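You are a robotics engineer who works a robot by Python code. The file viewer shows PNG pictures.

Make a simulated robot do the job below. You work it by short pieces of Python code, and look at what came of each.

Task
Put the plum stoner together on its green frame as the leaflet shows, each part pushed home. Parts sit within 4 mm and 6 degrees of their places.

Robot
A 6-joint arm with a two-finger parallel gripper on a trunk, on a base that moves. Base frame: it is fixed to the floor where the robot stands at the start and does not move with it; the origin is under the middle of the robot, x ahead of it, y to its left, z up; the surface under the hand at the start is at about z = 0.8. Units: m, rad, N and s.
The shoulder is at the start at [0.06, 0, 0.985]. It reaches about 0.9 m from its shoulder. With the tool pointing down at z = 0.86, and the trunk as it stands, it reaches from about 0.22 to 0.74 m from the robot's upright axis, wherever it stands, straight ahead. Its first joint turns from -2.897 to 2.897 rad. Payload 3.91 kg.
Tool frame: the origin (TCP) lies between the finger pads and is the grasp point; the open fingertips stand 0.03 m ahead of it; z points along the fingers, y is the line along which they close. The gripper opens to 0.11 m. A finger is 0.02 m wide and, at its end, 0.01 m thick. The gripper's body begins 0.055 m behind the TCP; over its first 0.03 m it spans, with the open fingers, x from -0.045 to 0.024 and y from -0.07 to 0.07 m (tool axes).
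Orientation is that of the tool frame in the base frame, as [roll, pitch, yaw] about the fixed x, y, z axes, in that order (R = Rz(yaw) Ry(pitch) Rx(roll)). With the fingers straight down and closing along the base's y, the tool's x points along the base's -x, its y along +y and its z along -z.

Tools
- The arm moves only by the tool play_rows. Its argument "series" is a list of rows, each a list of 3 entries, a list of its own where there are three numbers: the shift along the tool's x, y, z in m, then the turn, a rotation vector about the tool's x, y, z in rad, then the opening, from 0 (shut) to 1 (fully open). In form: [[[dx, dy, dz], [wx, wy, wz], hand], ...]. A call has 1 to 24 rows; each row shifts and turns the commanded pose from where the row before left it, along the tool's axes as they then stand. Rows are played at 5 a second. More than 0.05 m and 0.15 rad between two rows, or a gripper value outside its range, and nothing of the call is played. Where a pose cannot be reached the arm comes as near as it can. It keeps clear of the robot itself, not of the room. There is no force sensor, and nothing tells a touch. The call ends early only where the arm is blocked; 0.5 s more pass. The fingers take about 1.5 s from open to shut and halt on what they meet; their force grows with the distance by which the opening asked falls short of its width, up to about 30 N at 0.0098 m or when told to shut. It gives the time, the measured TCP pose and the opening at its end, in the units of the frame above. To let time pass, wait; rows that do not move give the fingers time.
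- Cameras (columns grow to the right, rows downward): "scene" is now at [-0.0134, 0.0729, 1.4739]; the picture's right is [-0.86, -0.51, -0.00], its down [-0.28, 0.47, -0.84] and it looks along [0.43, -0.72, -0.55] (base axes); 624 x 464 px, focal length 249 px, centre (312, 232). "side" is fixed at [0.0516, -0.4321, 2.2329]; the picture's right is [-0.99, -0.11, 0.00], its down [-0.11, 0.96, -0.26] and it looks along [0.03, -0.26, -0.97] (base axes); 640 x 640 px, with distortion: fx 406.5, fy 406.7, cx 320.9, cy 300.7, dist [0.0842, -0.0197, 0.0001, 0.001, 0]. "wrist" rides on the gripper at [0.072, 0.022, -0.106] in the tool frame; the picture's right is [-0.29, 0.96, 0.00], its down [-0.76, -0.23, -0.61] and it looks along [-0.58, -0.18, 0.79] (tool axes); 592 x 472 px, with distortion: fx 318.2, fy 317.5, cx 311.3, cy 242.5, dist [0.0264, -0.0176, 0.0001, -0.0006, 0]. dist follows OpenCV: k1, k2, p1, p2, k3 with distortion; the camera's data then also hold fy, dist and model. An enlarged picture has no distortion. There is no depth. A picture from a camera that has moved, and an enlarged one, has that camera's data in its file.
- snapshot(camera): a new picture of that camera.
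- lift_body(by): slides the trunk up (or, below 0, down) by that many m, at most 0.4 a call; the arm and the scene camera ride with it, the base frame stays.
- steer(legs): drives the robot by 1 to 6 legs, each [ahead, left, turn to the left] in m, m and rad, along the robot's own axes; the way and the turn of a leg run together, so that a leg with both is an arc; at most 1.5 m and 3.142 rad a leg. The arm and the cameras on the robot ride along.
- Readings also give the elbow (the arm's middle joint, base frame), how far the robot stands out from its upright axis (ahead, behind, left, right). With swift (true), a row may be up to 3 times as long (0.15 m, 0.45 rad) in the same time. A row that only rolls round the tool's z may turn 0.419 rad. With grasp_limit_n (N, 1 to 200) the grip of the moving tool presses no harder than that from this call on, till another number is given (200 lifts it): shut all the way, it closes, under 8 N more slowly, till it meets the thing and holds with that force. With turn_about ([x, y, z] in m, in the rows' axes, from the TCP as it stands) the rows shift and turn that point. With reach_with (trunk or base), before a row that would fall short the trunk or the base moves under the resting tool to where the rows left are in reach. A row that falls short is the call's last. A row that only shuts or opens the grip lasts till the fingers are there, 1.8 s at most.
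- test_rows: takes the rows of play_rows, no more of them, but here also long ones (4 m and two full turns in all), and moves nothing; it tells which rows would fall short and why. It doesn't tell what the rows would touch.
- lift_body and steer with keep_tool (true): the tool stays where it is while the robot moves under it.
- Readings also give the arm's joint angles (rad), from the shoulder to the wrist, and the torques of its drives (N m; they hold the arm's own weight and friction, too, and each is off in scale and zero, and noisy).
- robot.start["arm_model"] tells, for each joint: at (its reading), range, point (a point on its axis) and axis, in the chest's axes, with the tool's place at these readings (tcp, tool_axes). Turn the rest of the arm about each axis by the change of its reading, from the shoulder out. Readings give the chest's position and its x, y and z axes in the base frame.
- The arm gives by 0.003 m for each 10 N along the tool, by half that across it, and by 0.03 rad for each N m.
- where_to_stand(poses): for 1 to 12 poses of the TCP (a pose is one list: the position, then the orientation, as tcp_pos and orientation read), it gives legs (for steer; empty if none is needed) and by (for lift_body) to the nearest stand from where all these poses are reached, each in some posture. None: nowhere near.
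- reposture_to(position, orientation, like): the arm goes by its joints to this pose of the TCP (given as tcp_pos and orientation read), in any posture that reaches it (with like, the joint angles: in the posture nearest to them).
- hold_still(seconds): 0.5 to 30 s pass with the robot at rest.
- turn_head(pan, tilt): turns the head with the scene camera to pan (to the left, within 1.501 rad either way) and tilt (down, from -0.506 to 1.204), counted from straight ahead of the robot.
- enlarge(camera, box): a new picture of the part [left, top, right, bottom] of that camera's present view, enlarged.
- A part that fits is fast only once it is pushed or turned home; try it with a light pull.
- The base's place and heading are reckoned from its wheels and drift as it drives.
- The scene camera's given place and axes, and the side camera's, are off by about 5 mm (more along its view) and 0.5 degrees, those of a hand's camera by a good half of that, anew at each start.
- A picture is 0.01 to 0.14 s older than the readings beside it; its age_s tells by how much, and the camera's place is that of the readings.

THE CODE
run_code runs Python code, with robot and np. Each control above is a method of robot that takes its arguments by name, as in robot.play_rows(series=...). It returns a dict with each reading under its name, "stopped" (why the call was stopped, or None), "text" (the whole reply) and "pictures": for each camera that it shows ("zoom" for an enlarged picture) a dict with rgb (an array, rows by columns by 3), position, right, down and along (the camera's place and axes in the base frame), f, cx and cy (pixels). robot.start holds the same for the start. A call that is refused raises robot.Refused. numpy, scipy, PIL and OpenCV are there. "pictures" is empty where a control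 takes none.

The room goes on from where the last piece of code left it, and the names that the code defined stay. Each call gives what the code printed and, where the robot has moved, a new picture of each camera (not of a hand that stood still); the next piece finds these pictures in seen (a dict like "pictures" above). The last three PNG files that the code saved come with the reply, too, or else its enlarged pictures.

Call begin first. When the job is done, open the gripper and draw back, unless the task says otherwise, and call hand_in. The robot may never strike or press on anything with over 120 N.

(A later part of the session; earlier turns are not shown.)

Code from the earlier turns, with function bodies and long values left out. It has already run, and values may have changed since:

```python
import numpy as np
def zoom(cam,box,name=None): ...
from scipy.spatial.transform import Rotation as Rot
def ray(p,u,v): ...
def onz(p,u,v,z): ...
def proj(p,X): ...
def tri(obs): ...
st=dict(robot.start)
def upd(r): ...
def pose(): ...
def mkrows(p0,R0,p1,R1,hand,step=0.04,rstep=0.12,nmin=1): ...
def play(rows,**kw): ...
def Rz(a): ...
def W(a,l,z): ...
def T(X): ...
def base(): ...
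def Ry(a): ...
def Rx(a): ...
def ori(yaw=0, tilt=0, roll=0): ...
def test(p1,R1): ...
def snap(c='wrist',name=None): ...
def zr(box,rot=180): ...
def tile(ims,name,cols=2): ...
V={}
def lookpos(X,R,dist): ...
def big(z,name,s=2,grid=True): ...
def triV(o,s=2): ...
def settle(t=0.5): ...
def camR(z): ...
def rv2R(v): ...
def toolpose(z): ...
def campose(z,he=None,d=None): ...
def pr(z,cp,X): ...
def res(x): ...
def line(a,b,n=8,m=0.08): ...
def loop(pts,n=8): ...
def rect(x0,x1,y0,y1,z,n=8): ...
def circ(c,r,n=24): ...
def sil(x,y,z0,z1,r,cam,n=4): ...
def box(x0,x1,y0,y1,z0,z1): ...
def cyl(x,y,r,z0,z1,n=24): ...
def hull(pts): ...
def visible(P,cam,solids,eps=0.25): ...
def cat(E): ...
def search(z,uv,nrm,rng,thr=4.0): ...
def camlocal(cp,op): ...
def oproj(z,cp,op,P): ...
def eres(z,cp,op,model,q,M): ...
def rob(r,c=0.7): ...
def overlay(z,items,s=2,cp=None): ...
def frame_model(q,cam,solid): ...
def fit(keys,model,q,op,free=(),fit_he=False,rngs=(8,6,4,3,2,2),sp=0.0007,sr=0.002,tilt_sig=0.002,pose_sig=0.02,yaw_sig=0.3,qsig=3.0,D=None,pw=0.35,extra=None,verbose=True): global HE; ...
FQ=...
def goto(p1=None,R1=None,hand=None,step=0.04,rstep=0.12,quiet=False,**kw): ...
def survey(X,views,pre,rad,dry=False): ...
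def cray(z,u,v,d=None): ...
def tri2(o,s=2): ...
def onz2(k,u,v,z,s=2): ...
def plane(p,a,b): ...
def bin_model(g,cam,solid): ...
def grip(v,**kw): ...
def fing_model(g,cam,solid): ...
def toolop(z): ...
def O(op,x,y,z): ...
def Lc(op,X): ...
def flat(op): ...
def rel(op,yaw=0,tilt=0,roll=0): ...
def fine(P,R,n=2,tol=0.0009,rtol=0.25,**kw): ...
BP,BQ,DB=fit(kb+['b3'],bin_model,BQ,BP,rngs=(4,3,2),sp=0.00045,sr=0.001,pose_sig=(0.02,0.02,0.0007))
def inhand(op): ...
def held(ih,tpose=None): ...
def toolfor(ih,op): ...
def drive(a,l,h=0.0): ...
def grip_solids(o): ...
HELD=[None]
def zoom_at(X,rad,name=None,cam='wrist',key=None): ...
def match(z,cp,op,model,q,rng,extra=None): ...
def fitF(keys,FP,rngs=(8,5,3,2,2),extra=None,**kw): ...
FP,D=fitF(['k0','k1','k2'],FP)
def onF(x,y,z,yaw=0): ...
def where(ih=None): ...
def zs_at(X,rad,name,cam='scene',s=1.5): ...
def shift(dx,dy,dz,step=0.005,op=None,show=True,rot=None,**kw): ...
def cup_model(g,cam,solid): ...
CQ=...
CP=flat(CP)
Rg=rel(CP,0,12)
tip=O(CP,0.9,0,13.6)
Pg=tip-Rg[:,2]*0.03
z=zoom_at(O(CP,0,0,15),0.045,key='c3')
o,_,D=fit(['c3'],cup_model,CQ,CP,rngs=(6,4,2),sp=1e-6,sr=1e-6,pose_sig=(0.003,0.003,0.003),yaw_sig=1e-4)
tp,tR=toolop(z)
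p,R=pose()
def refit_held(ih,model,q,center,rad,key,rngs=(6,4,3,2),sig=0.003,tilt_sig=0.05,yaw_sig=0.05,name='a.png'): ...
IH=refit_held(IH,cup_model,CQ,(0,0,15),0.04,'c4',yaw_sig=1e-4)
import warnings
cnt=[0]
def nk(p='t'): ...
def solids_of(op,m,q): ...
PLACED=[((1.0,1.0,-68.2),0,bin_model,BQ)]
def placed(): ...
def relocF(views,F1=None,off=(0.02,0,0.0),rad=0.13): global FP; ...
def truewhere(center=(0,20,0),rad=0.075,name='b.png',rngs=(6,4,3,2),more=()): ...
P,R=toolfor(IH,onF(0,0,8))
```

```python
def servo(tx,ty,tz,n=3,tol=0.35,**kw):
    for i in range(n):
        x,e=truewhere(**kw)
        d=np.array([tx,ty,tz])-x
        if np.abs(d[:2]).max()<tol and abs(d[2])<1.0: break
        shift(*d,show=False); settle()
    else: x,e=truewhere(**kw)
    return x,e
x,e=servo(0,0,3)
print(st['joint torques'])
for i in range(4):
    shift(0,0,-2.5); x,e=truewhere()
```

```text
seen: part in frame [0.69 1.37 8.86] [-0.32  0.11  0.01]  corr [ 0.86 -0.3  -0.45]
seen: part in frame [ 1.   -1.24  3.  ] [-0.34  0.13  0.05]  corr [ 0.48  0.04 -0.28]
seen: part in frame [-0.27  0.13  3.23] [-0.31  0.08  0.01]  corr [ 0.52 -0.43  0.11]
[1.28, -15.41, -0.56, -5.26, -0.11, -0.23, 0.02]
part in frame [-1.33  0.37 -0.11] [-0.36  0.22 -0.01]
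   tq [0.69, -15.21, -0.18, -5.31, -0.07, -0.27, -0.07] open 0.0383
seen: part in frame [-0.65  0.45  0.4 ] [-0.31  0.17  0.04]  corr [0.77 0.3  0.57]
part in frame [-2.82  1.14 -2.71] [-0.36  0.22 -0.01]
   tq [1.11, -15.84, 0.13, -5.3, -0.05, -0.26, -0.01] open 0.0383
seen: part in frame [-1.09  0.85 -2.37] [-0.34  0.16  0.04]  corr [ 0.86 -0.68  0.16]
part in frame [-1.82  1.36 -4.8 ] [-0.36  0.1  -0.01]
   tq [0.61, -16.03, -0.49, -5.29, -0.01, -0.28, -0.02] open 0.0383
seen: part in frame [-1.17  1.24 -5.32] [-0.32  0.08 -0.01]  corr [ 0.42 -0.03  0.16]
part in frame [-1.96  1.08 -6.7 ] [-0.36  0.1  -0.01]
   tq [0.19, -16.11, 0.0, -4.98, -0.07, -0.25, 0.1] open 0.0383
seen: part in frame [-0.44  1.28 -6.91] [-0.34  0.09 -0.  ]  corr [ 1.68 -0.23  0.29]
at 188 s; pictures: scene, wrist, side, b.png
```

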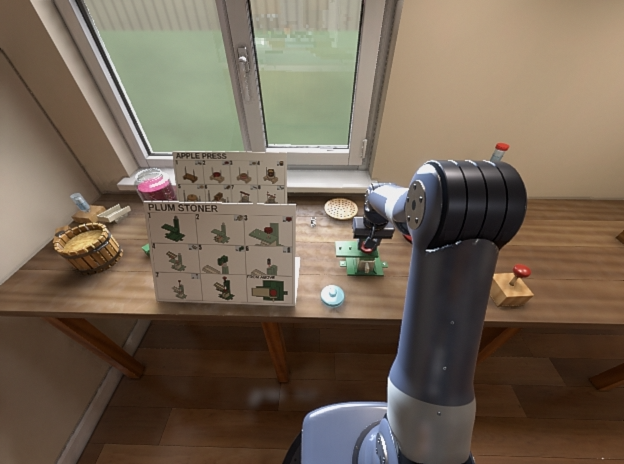

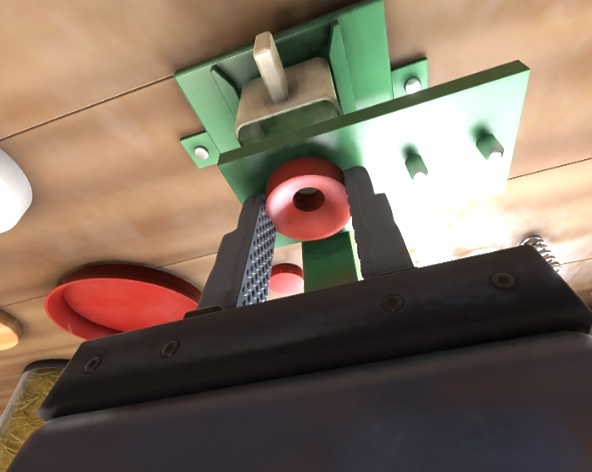

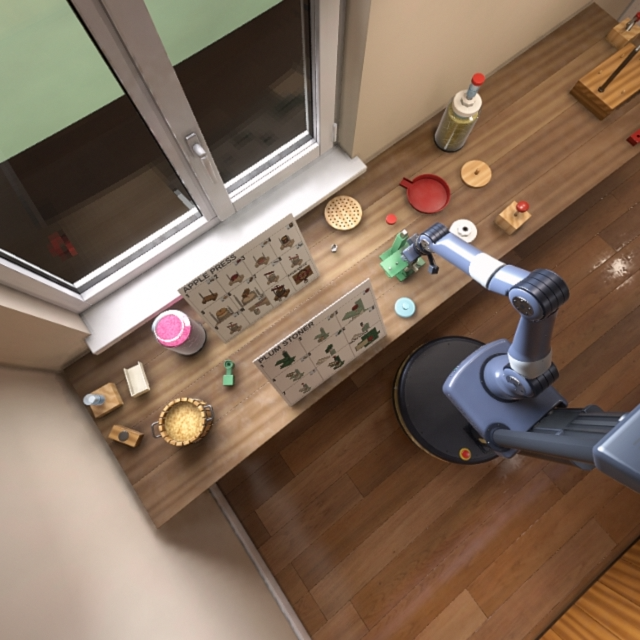

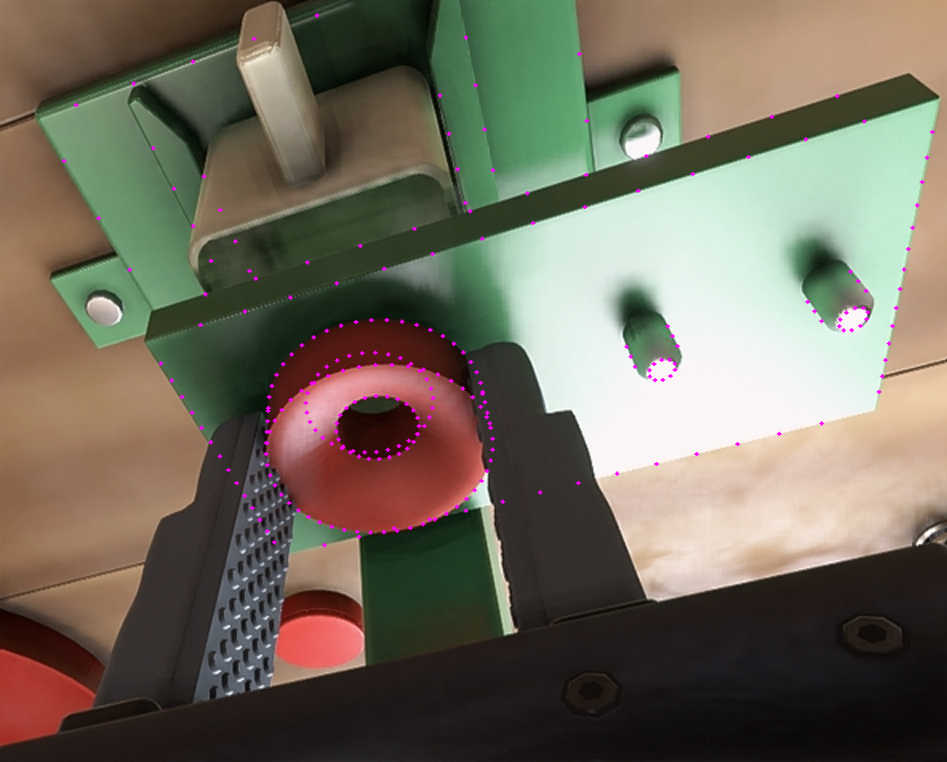

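```python
shift(0.3,-0.9,-2); x,e=truewhere()
for i in range(3):
    shift(0,0,-1.5); x,e=truewhere()
```

```text
part in frame [-1.2   0.64 -9.59] [-0.2   0.05  0.02]
   tq [0.75, -15.87, -0.04, -5.54, 0.0, -0.32, 0.01] open 0.0383
seen: part in frame [-0.68 -0.37 -8.82] [-0.25  0.1   0.  ]  corr [ 0.92 -0.55 -0.19]
part in frame [-0.86  0.73 -9.97] [ 0.03 -0.13 -0.05]
   tq [0.82, -15.13, -0.02, -4.57, -0.3, 0.16, 0.04] open 0.0383
seen: part in frame [-0.3  -0.18 -9.19] [-0.02 -0.16  0.02]  corr [ 0.78 -0.53  0.05]
part in frame [-0.93  0.81 -9.97] [ 0.03 -0.13 -0.05]
   tq [0.38, -11.67, -0.12, -3.27, -0.13, -0.01, -0.01] open 0.0383
seen: part in frame [-0.3  -0.12 -9.16] [-0.01 -0.17  0.01]  corr [ 0.78 -0.54  0.09]
part in frame [-0.86  0.73 -9.97] [ 0.03 -0.13 -0.05]
   tq [0.03, -10.8, 0.01, -3.29, 0.33, -0.58, -0.18] open 0.0383
seen: part in frame [-0.25 -0.13 -9.22] [-0.02 -0.15  0.01]  corr [ 0.8  -0.48  0.05]
at 189 s; pictures: scene, wrist, side, b.png
```

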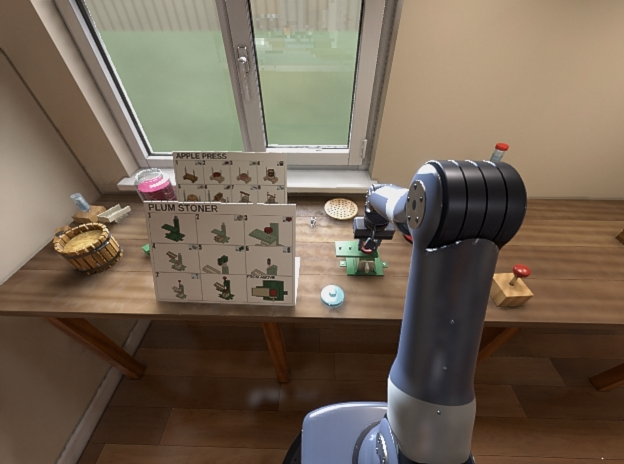

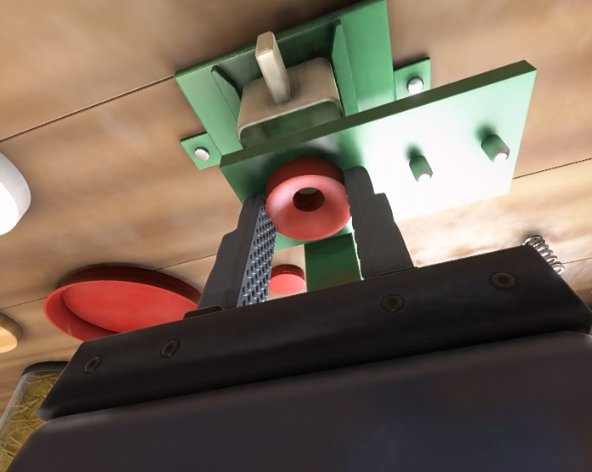

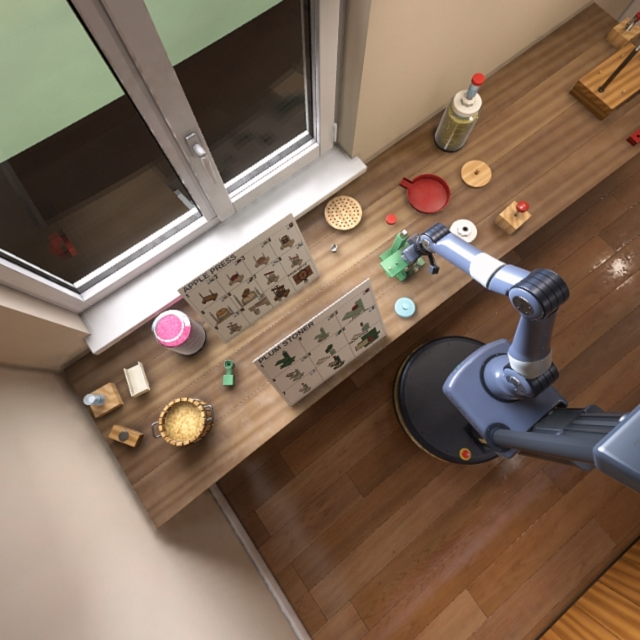

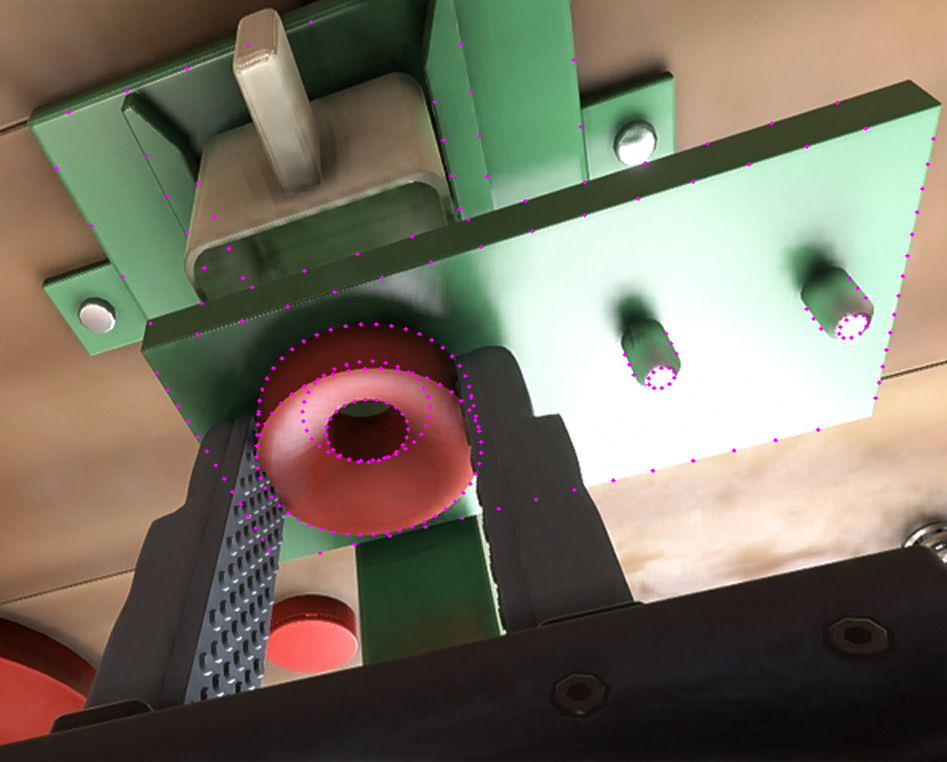

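```python
shift(0,0,-2.5); x,e=truewhere(name=None)
shift(0,0,6); x,e=truewhere(name=None)
for i in range(3):
    shift(0,0,1.2); x,e=truewhere()
```

```text
part in frame [-0.92  0.73 -9.96] [ 0.03 -0.24 -0.05]
   tq [0.39, -7.99, -0.12, -1.3, 0.23, 0.37, -0.01] open 0.0383
seen: part in frame [-0.27 -0.16 -9.19] [-0.01 -0.25  0.02]  corr [ 0.81 -0.5   0.05]
part in frame [-0.86  0.73 -9.97] [ 0.03 -0.13 -0.05]
   tq [0.05, -15.51, -0.25, -6.46, -0.23, -0.05, 0.04] open 0.0383
seen: part in frame [-0.28 -0.16 -9.22] [-0.02 -0.15  0.01]  corr [ 0.78 -0.51  0.05]
part in frame [-0.86  0.79 -9.97] [ 0.09 -0.13 -0.03]
   tq [1.23, -16.58, -0.16, -6.0, -0.57, 0.23, -0.02] open 0.0383
seen: part in frame [-0.3  -0.14 -9.17] [ 0.04 -0.14  0.02]  corr [ 0.78 -0.51  0.08]
part in frame [-0.9   0.79 -9.98] [ 0.09 -0.07 -0.03]
   tq [0.04, -17.58, -0.58, -6.61, -0.24, 0.16, 0.01] open 0.0383
seen: part in frame [-0.31 -0.12 -9.17] [ 0.07 -0.1   0.02]  corr [ 0.78 -0.5   0.07]
part in frame [-0.88  0.75 -9.89] [ 0.15 -0.01 -0.14]
   tq [-0.16, -19.34, 0.28, -7.18, -0.27, -0.03, 0.12] open 0.0383
seen: part in frame [-0.15  0.01 -9.48] [ 0.21 -0.05 -0.03]  corr [ 0.16 -0.95  0.33]
at 192 s; pictures: scene, wrist, side, b.png
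```

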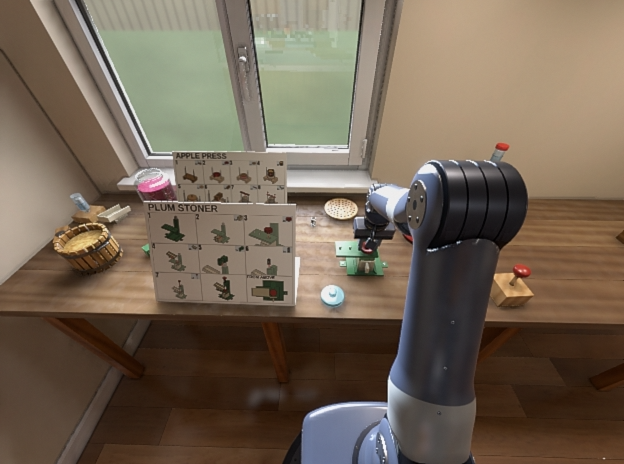

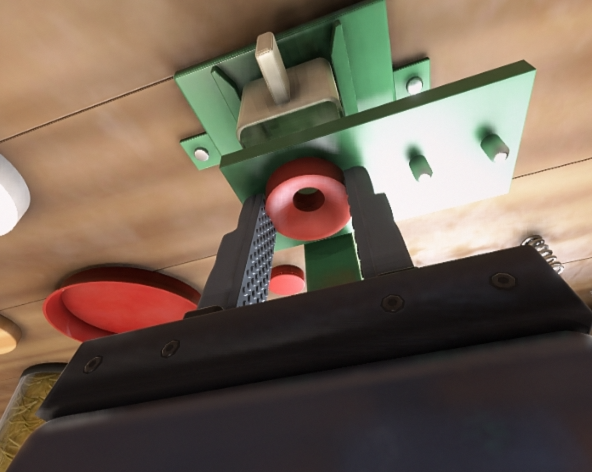

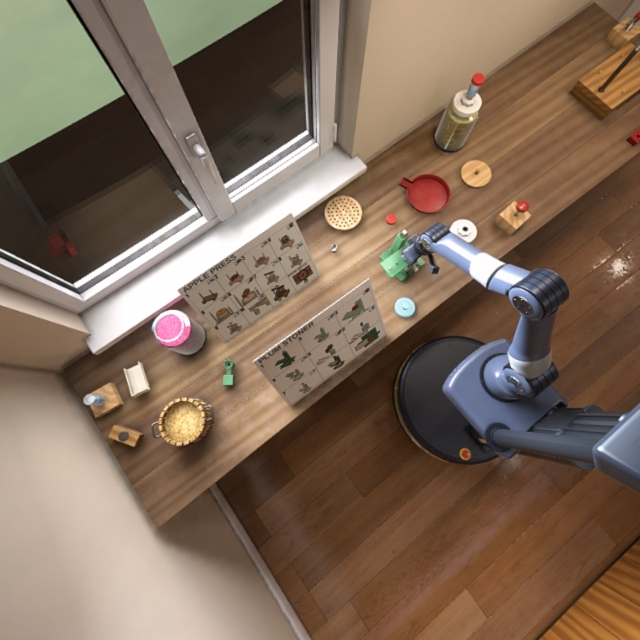

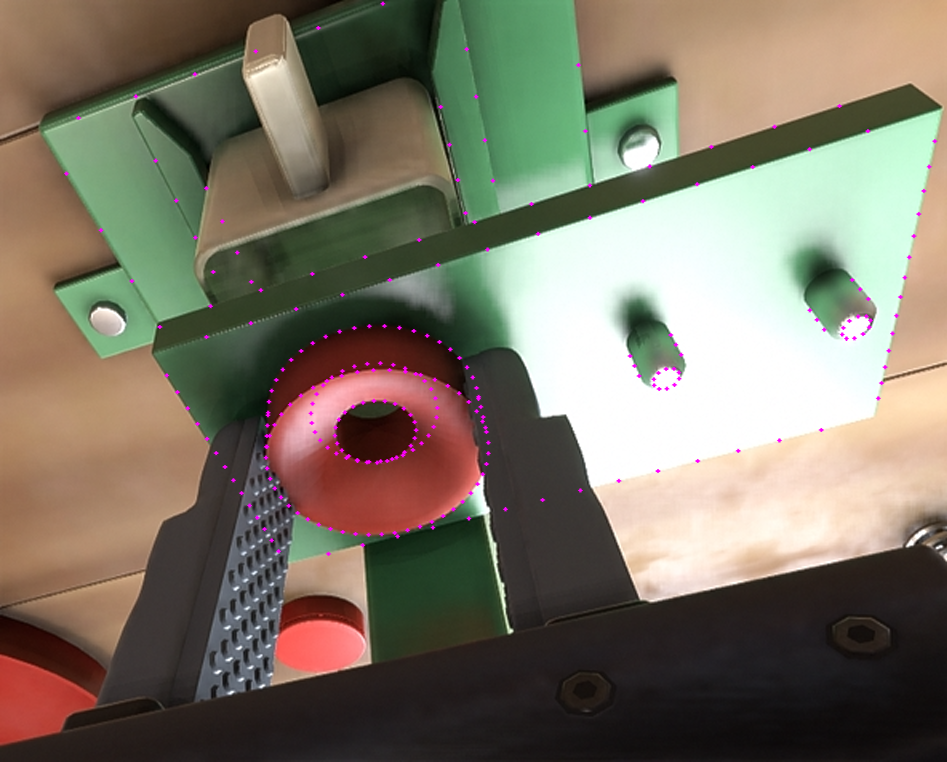

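```python
shift(0,0,-3.0)
grip(0.52); HELD[0]=None
PLACED.append(((0,0,-9.6),0,cup_model,CQ))
p,R=pose(); goto(p-R[:,2]*0.04,R,step=0.015)
bp=onF(1.3,1.0,-68.2); Rg=rel(bp,0,20); tip=O(bp,-49,0,18); Pg=tip-Rg[:,2]*0.03
goto(Pg-Rg[:,2]*0.09+W(-0.015,0,0),Rg,hand=0.3); goto(Pg-Rg[:,2]*0.04+W(-0.005,0,0),Rg); goto(Pg,Rg,step=0.012); fine(Pg,Rg)
z=zoom_at(O(FP,-35,0,-45),0.06,key='k6'); overlay(z,[(FP,frame_model,FQ),(bp,bin_model,BQ)],s=1.5).save('a.png')
```

```text
part in frame [-0.88  0.75 -9.89] [ 0.15 -0.01 -0.14]
   tq [1.42, -16.4, -0.28, -6.13, -0.65, -0.29, 0.06] open 0.0383
opening 0.0572
at [ 0.5636 -0.8319  0.9484] err [-0.  -1.8  0.2] rot [0. 0. 0.] open 0.0572
at [ 0.4747 -0.8301  0.9378] err [-0.8  0.5 -0.5] rot [ 0.14  0.29 -0.11] open 0.0333
at [ 0.5042 -0.8306  0.8906] err [ 1.6 -0.1 -0.7] rot [ 0.09 -0.05 -0.13] open 0.0333
at [ 0.5205 -0.8284  0.8553] err [-0.7  1.9  1.6] rot [ 0.09 -0.11 -0.13] open 0.0333
fine [ 0.5211 -0.8304  0.8538] err [-0.1 -0.1  0.1] [-0.19 -0.06  0.23]
at 200 s; pictures: scene, wrist, side, a.png
```

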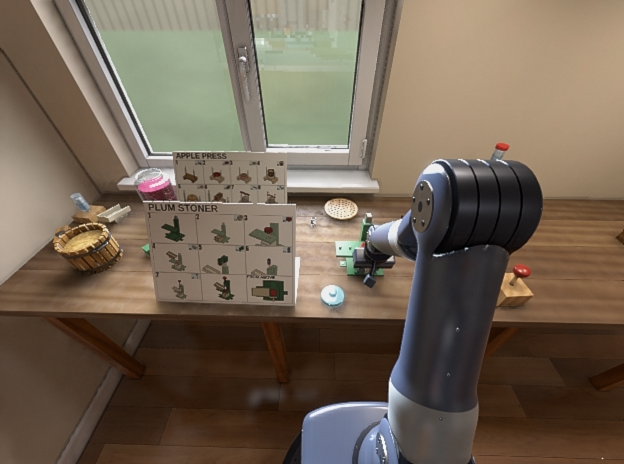

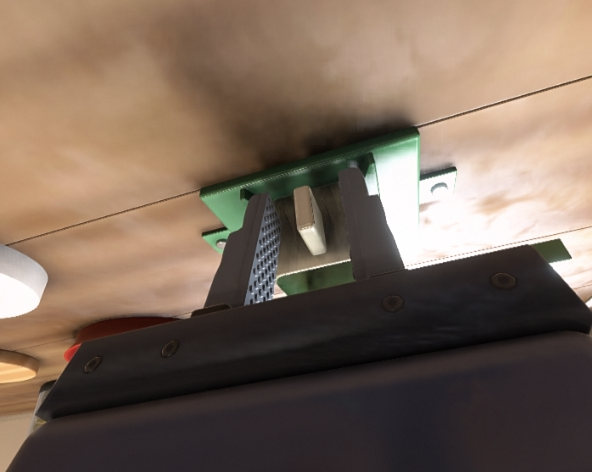

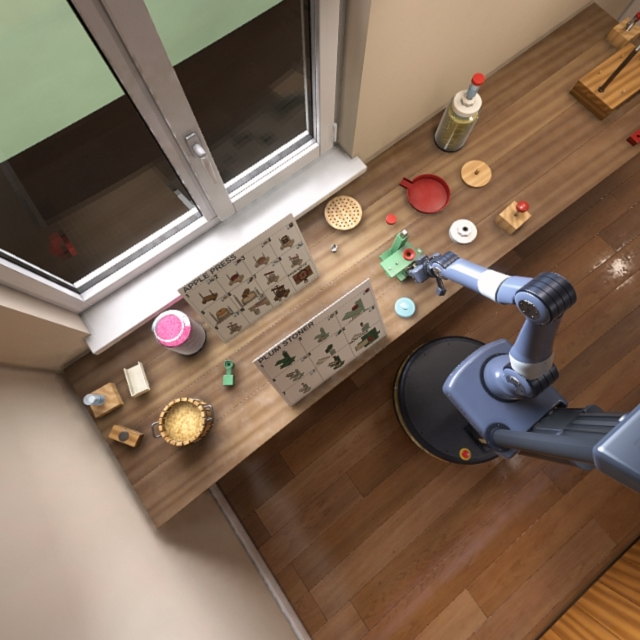

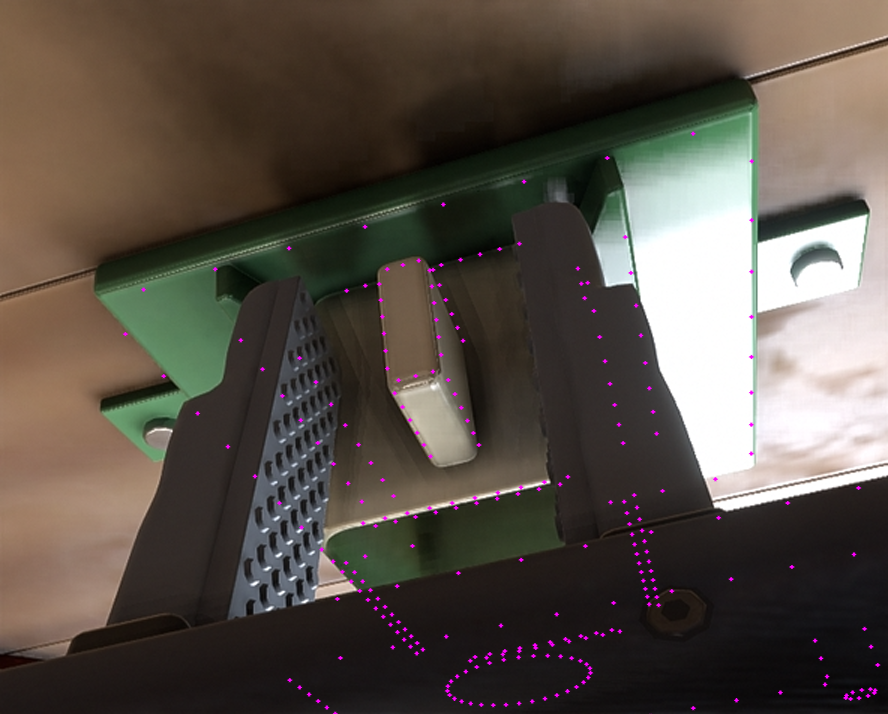

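```python
print(st['joint torques'])
grip(0.0); settle(); IH=inhand(bp); print(st['joint torques'])
for i in range(3): shift(-1.2,0,0)
```

```text
[1.08, -13.65, 0.1, -4.38, -0.06, -0.44, -0.04]
opening 0.0072
[1.36, -13.04, -0.04, -4.06, -0.04, -0.34, -0.01]
part in frame [  0.59  -0.76 -68.12] [-0.17 -0.17 -0.06]
   tq [0.7, -13.58, -0.45, -4.29, 0.04, -0.26, -0.05] open 0.0072
part in frame [  0.17  -0.28 -67.82] [-0.05 -0.17  0.04]
   tq [0.85, -14.21, -0.28, -4.03, 0.05, -0.25, 0.05] open 0.0072
part in frame [ -0.67  -1.43 -68.82] [ 0.05 -0.17  0.08]
   tq [0.62, -14.48, 0.0, -3.97, -0.05, -0.42, 0.0] open 0.0072
at 203 s; pictures: scene, wrist, side
```

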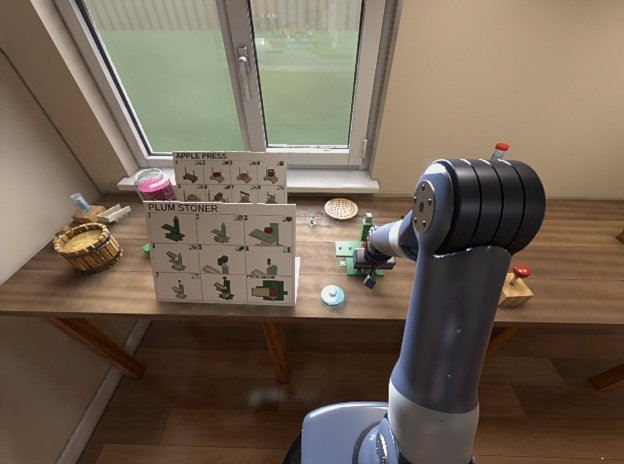

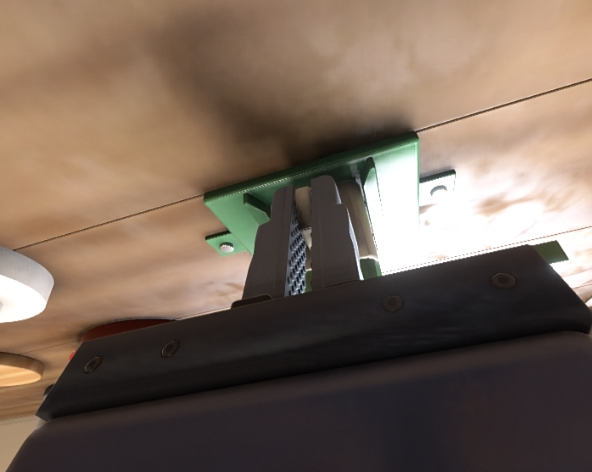

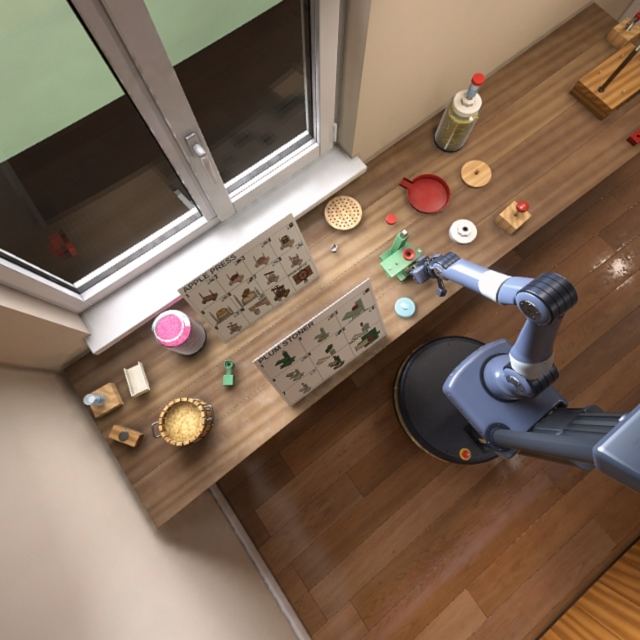

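```python
shift(3,0.7,0)
tot=0
for i in range(10):
    shift(1.5,0,0); tot+=1.5
    if st['joint torques'][5]<-4.2: break
print(tot)
```

```text
part in frame [  1.66  -0.91 -66.92] [-0.05 -0.17  0.04]
   tq [0.8, -13.99, -0.16, -3.78, -0.18, -0.32, 0.0] open 0.0072
part in frame [  1.07  -0.29 -67.44] [-0.12 -0.06  0.07]
   tq [0.49, -13.73, -0.22, -5.22, -0.02, -1.25, 0.01] open 0.0072
part in frame [  1.07  -0.15 -67.64] [-0.12 -0.06  0.07]
   tq [-0.03, -13.49, -0.36, -7.2, 0.15, -1.78, -0.05] open 0.0072
part in frame [  1.1   -0.31 -67.7 ] [-0.05  0.    0.21]
   tq [1.89, -13.64, -0.68, -8.25, 0.04, -2.15, -0.04] open 0.0072
part in frame [  1.08  -0.38 -67.62] [-0.05  0.11  0.21]
   tq [1.7, -14.88, -0.49, -9.11, -0.03, -2.83, 0.03] open 0.0072
part in frame [  0.98  -0.35 -67.64] [-0.12  0.23  0.01]
   tq [0.01, -15.17, -0.62, -11.3, 0.0, -3.32, -0.04] open 0.0072
part in frame [  1.19  -0.56 -67.56] [-0.12  0.06  0.01]
   tq [1.37, -14.19, 0.05, -11.94, 0.03, -3.95, 0.08] open 0.0072
part in frame [  1.07  -0.41 -67.6 ] [0.   0.29 0.  ]
   tq [0.8, -15.73, -0.35, -14.39, -0.03, -4.76, 0.07] open 0.0072
10.5
at 206 s; pictures: scene, wrist, side
```

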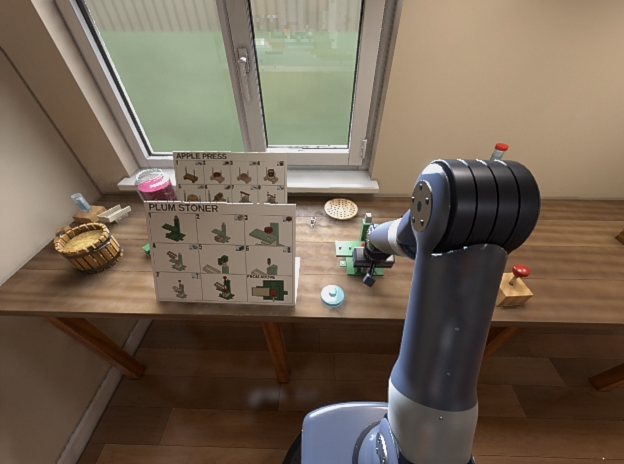

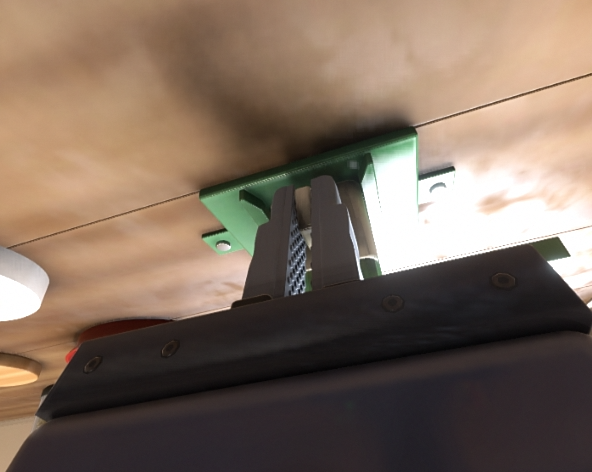

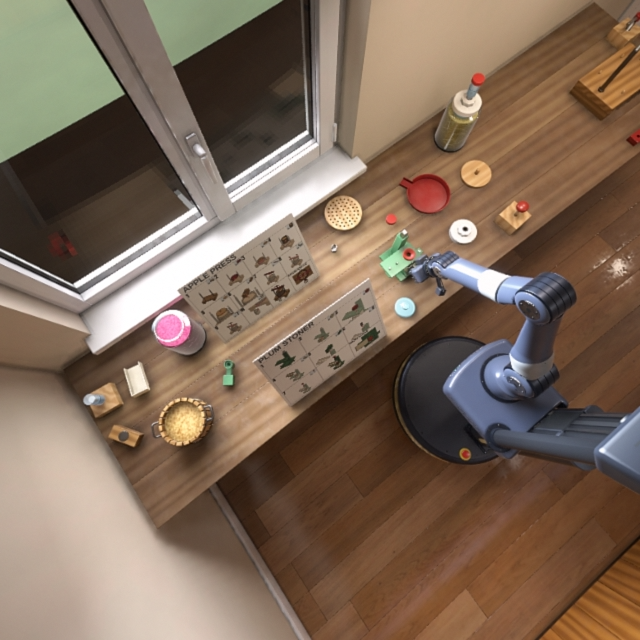

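```python
shift(-9,0,0)
for i in range(3): shift(-1.2,0,0)
```

```text
part in frame [  1.04  -0.27 -67.78] [-0.05 -0.11 -0.02]
   tq [0.9, -14.04, -0.37, -5.4, -0.04, -0.85, 0.0] open 0.0072
part in frame [  1.11  -0.2  -67.58] [-0.05 -0.11 -0.02]
   tq [0.27, -14.2, -0.45, -5.57, -0.05, -0.6, 0.02] open 0.0072
part in frame [  0.8   -0.19 -67.02] [-0.05 -0.17 -0.08]
   tq [0.9, -13.94, -0.07, -3.68, -0.07, -0.49, -0.04] open 0.0072
part in frame [  0.94   1.49 -67.42] [-0.05 -0.17  0.04]
   tq [0.18, -14.28, -0.24, -3.36, 0.02, -0.42, 0.08] open 0.0072
at 208 s; pictures: scene, wrist, side
```

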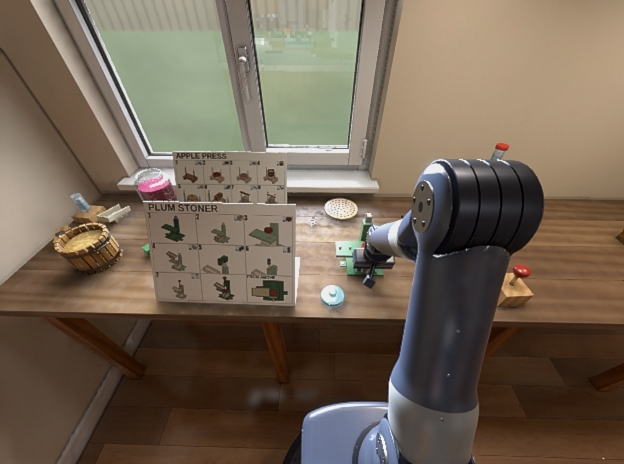

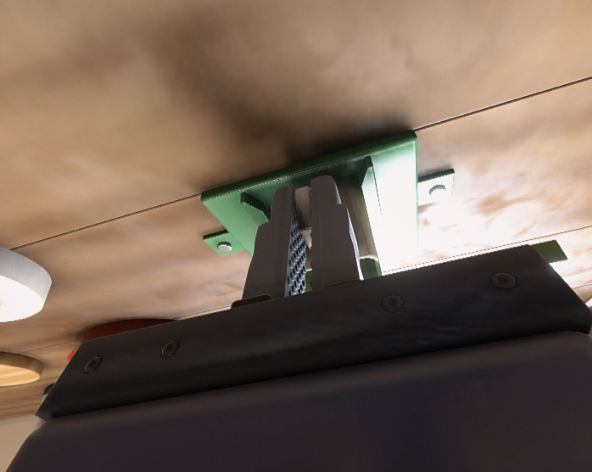

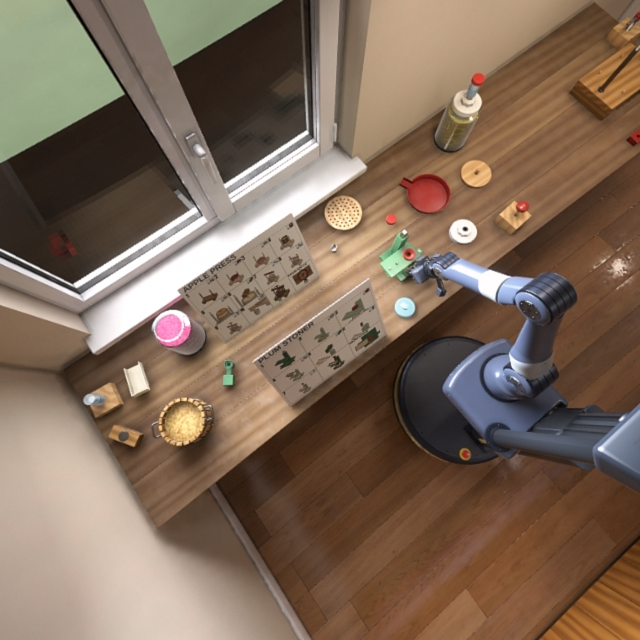

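```python
shift(2.5,0,0)
for i in range(4):
    if st['joint torques'][5]<-1.1: break
    shift(1.0,0,0)
grip(0.25); HELD[0]=None
p,R=pose(); goto(p-R[:,2]*0.04+W(-0.015,0,0),R,step=0.015); grip(1.0)
F2=O(FP,-15,10,-25); ks=[]
for i,(yw,tl,d) in enumerate([(0,35,0.28),(50,25,0.31)]):
    R=ori(yw,tl); P=lookpos(F2,R,d); goto(P,R); settle(); k=nk('m'); ks.append(k); zoom_at(F2,0.09,key=k)
def partfit(ks,model,q,init,others=(),rngs=(6,4,3,2),**kw):
    F2,D=fitF(ks,FP,rngs=(4,3,2,2),extra=placed())
    for k in ks:
        z=V[k]; 
        if 'tpose0' not in z: z['tpose0']=z['tpose']
        p,R=z['tpose']; z['tpose']=(p+D[k][:3],rv2R(D[k][3:])@R)
    ex=[solids_of(F2,frame_model,FQ)]+[solids_of(onF(*p,yaw=y),m,qq) for p,y,m,qq in PLACED if m is not model]
    o,q2,_=fit(ks,model,q,init,rngs=rngs,sp=1e-6,sr=1e-6,tilt_sig=0.03,extra=ex,**kw)
    print(model.__name__,'in frame',Lc(F2,o[0]).round(2),Rot.from_matrix(F2[1].T@o[1]).as_euler('xyz',degrees=True).round(2))
    return F2,o
F2,ob=partfit(ks,bin_model,BQ,onF(1,0,-68.2))
F2,oc=partfit(ks,cup_model,CQ,onF(0,0,-9.6),yaw_sig=1e-4)
tile([overlay(V[k],[(F2,frame_model,FQ),(ob,bin_model,BQ),(oc,cup_model,CQ)],s=1.3) for k in ks],'a.png')
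```

```text
part in frame [  1.87   0.43 -67.42] [-0.05 -0.17  0.04]
   tq [0.6, -13.87, -0.67, -4.26, 0.12, -0.52, -0.15] open 0.0072
part in frame [  2.1    0.37 -67.18] [-0.05 -0.11 -0.02]
   tq [0.59, -13.69, -0.32, -4.67, -0.11, -0.68, -0.09] open 0.0072
part in frame [  2.1    0.43 -67.38] [-0.11 -0.11  0.08]
   tq [0.38, -13.12, -0.02, -6.02, 0.2, -1.29, -0.01] open 0.0072
opening 0.027
at [ 0.4937 -0.8291  0.892 ] err [-1.  -1.2 -0.2] rot [-0.05 -0.06  0.1 ] open 0.027
opening 0.1102
at [ 0.4615 -0.8249  0.9731] err [-0.3 -1.  -1.3] rot [ 0.12 -0.24  0.34] open 0.1102
at [ 0.4997 -0.8989  1.0117] err [-1.1 -1.  -0.6] rot [0.22 0.2  0.02] open 0.1102
n 257 med|r| 0.33 inl 0.81 pos [ 0.5784 -0.8316  0.876 ] +- [0.4064 0.3767 0.3167] rpy [0.0136 0.0029 0.3989] +- [0.0535 0.0533 0.1407]
n 138 med|r| 0.69 inl 0.59 pos [ 0.5794 -0.8304  0.8089] +- [0.2693 0.2743 0.3328] rpy [-0.1101  0.5767  0.0951] +- [0.3879 0.365  0.2691]
bin_model in frame [  0.97   1.16 -67.07] [-0.11  0.58 -0.3 ]
n 255 med|r| 0.31 inl 0.80 pos [ 0.5784 -0.8316  0.8759] +- [0.4067 0.3775 0.317 ] rpy [0.0116 0.003  0.4043] +- [0.0535 0.0533 0.1412]
n 208 med|r| 0.18 inl 0.97 pos [ 0.5782 -0.8318  0.8664] +- [0.2165 0.1672 0.1457] rpy [-0.1726 -0.0902  0.4134] +- [0.3832 0.3626 0.0057]
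cup_model in frame [-0.21 -0.2  -9.49] [-0.17 -0.09  0.01]
at 218 s; pictures: scene, wrist, side, a.png
```

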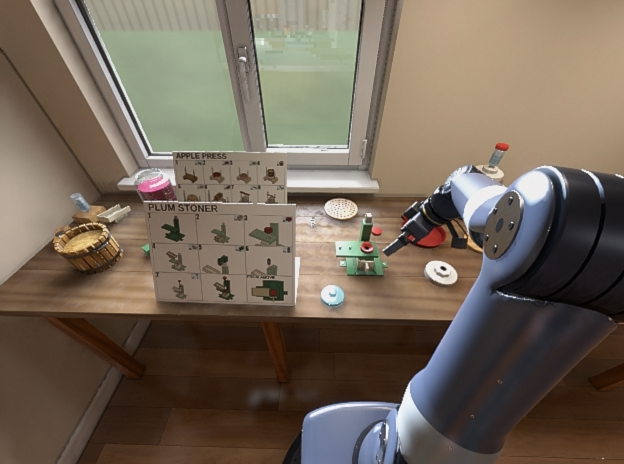

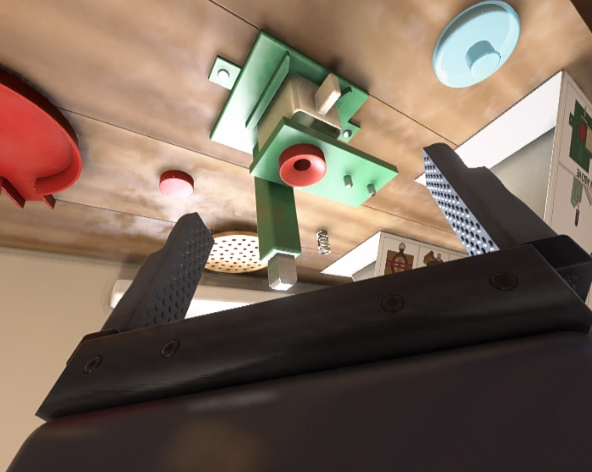

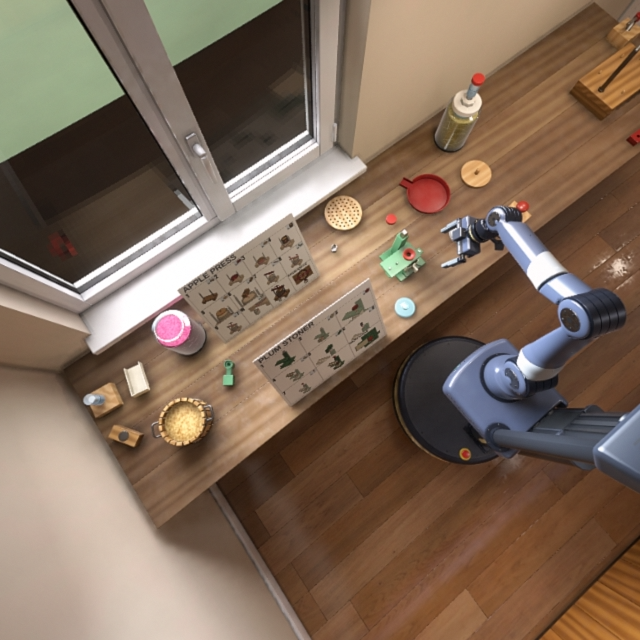

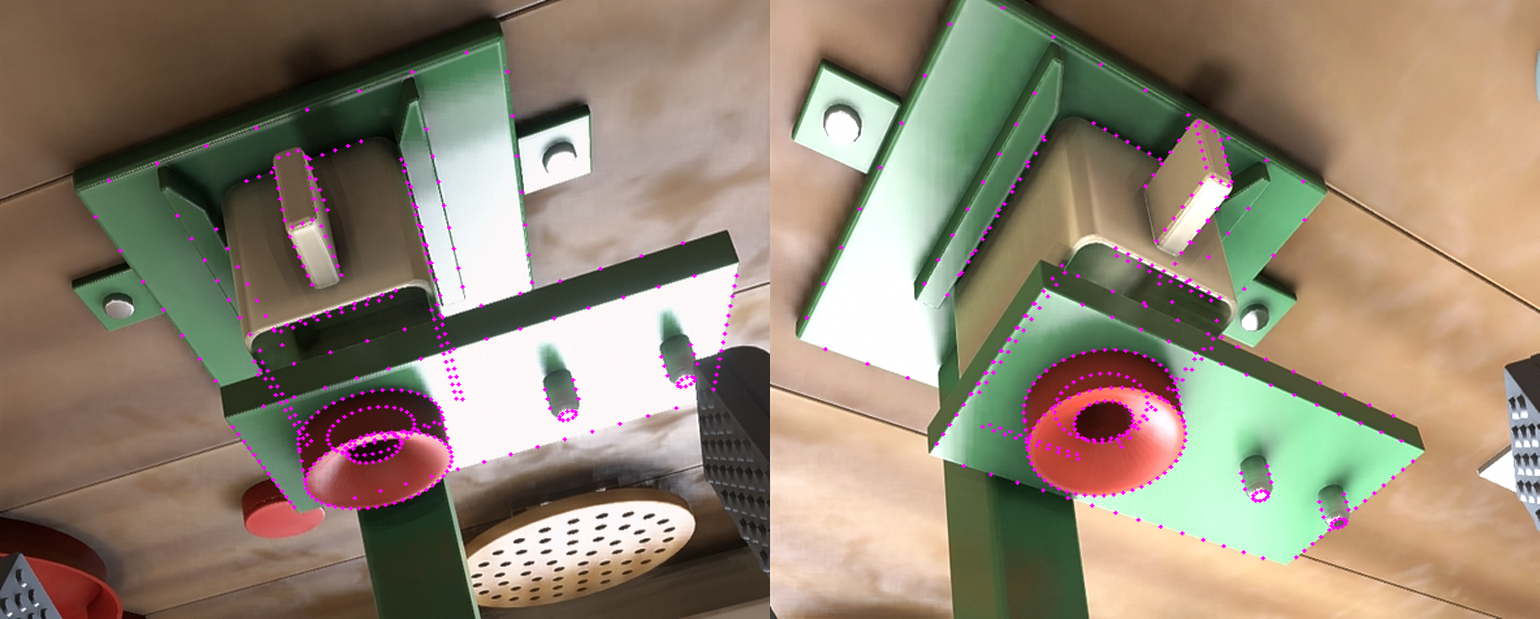

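```python
goto(W(0.45,-0.83,1.17),ori(0,5))
def drive(a,l,h=0.0):
    b=base(); d=Rz(-b[2])@np.array([a-b[0],l-b[1],0])
    legs=[[float(d[0]),float(d[1]),0]]
    if abs(h-b[2])>0.02:
        d=Rz(-h)@np.array([a-b[0],l-b[1],0]); legs=[[0,0,float(h-b[2])],[float(d[0]),float(d[1]),0]]
    r=upd(robot.steer(legs=legs)); print('base',base(),'tcp',T(st['tcp_pos'])); return r
drive(0.0,-0.06)
drive(0.12,-0.04)
H0=W(0.81,0.16,0.83)
R=ori(0,20); P=lookpos(H0,R,0.42); print(T(P)); goto(P,R); settle()
z=zoom_at(W(0.81,0.12,0.85),0.2,key='s0'); big(z,'a.png')
R=ori(50,20); P=lookpos(H0,R,0.42); print(T(P)); goto(P,R); settle()
z=zoom_at(W(0.81,0.12,0.85),0.2,key='s1'); big(z,'b.png')
```

```text
at [ 0.4511 -0.829   1.17  ] err [1.1 1.  0. ] rot [-0.09 -0.33 -0.39] open 0.1102
base [ 0.0039 -0.0712 -0.002 ] tcp [ 0.4579 -0.0859  1.169 ]
base [ 0.1202 -0.0414 -0.002 ] tcp [ 0.5749 -0.0542  1.1693]
[0.6579 0.1666 1.0864]
at [0.6557 0.1668 1.0851] err [-2.1  0.2 -1.3] rot [-0.09 -0.11 -0.01] open 0.1102
[0.7072 0.0477 1.0864]
at [0.7088 0.0484 1.0867] err [1.6 0.7 0.3] rot [0.19 0.23 0.16] open 0.1102
at 233 s; pictures: scene, wrist, side, a.png, b.png
```

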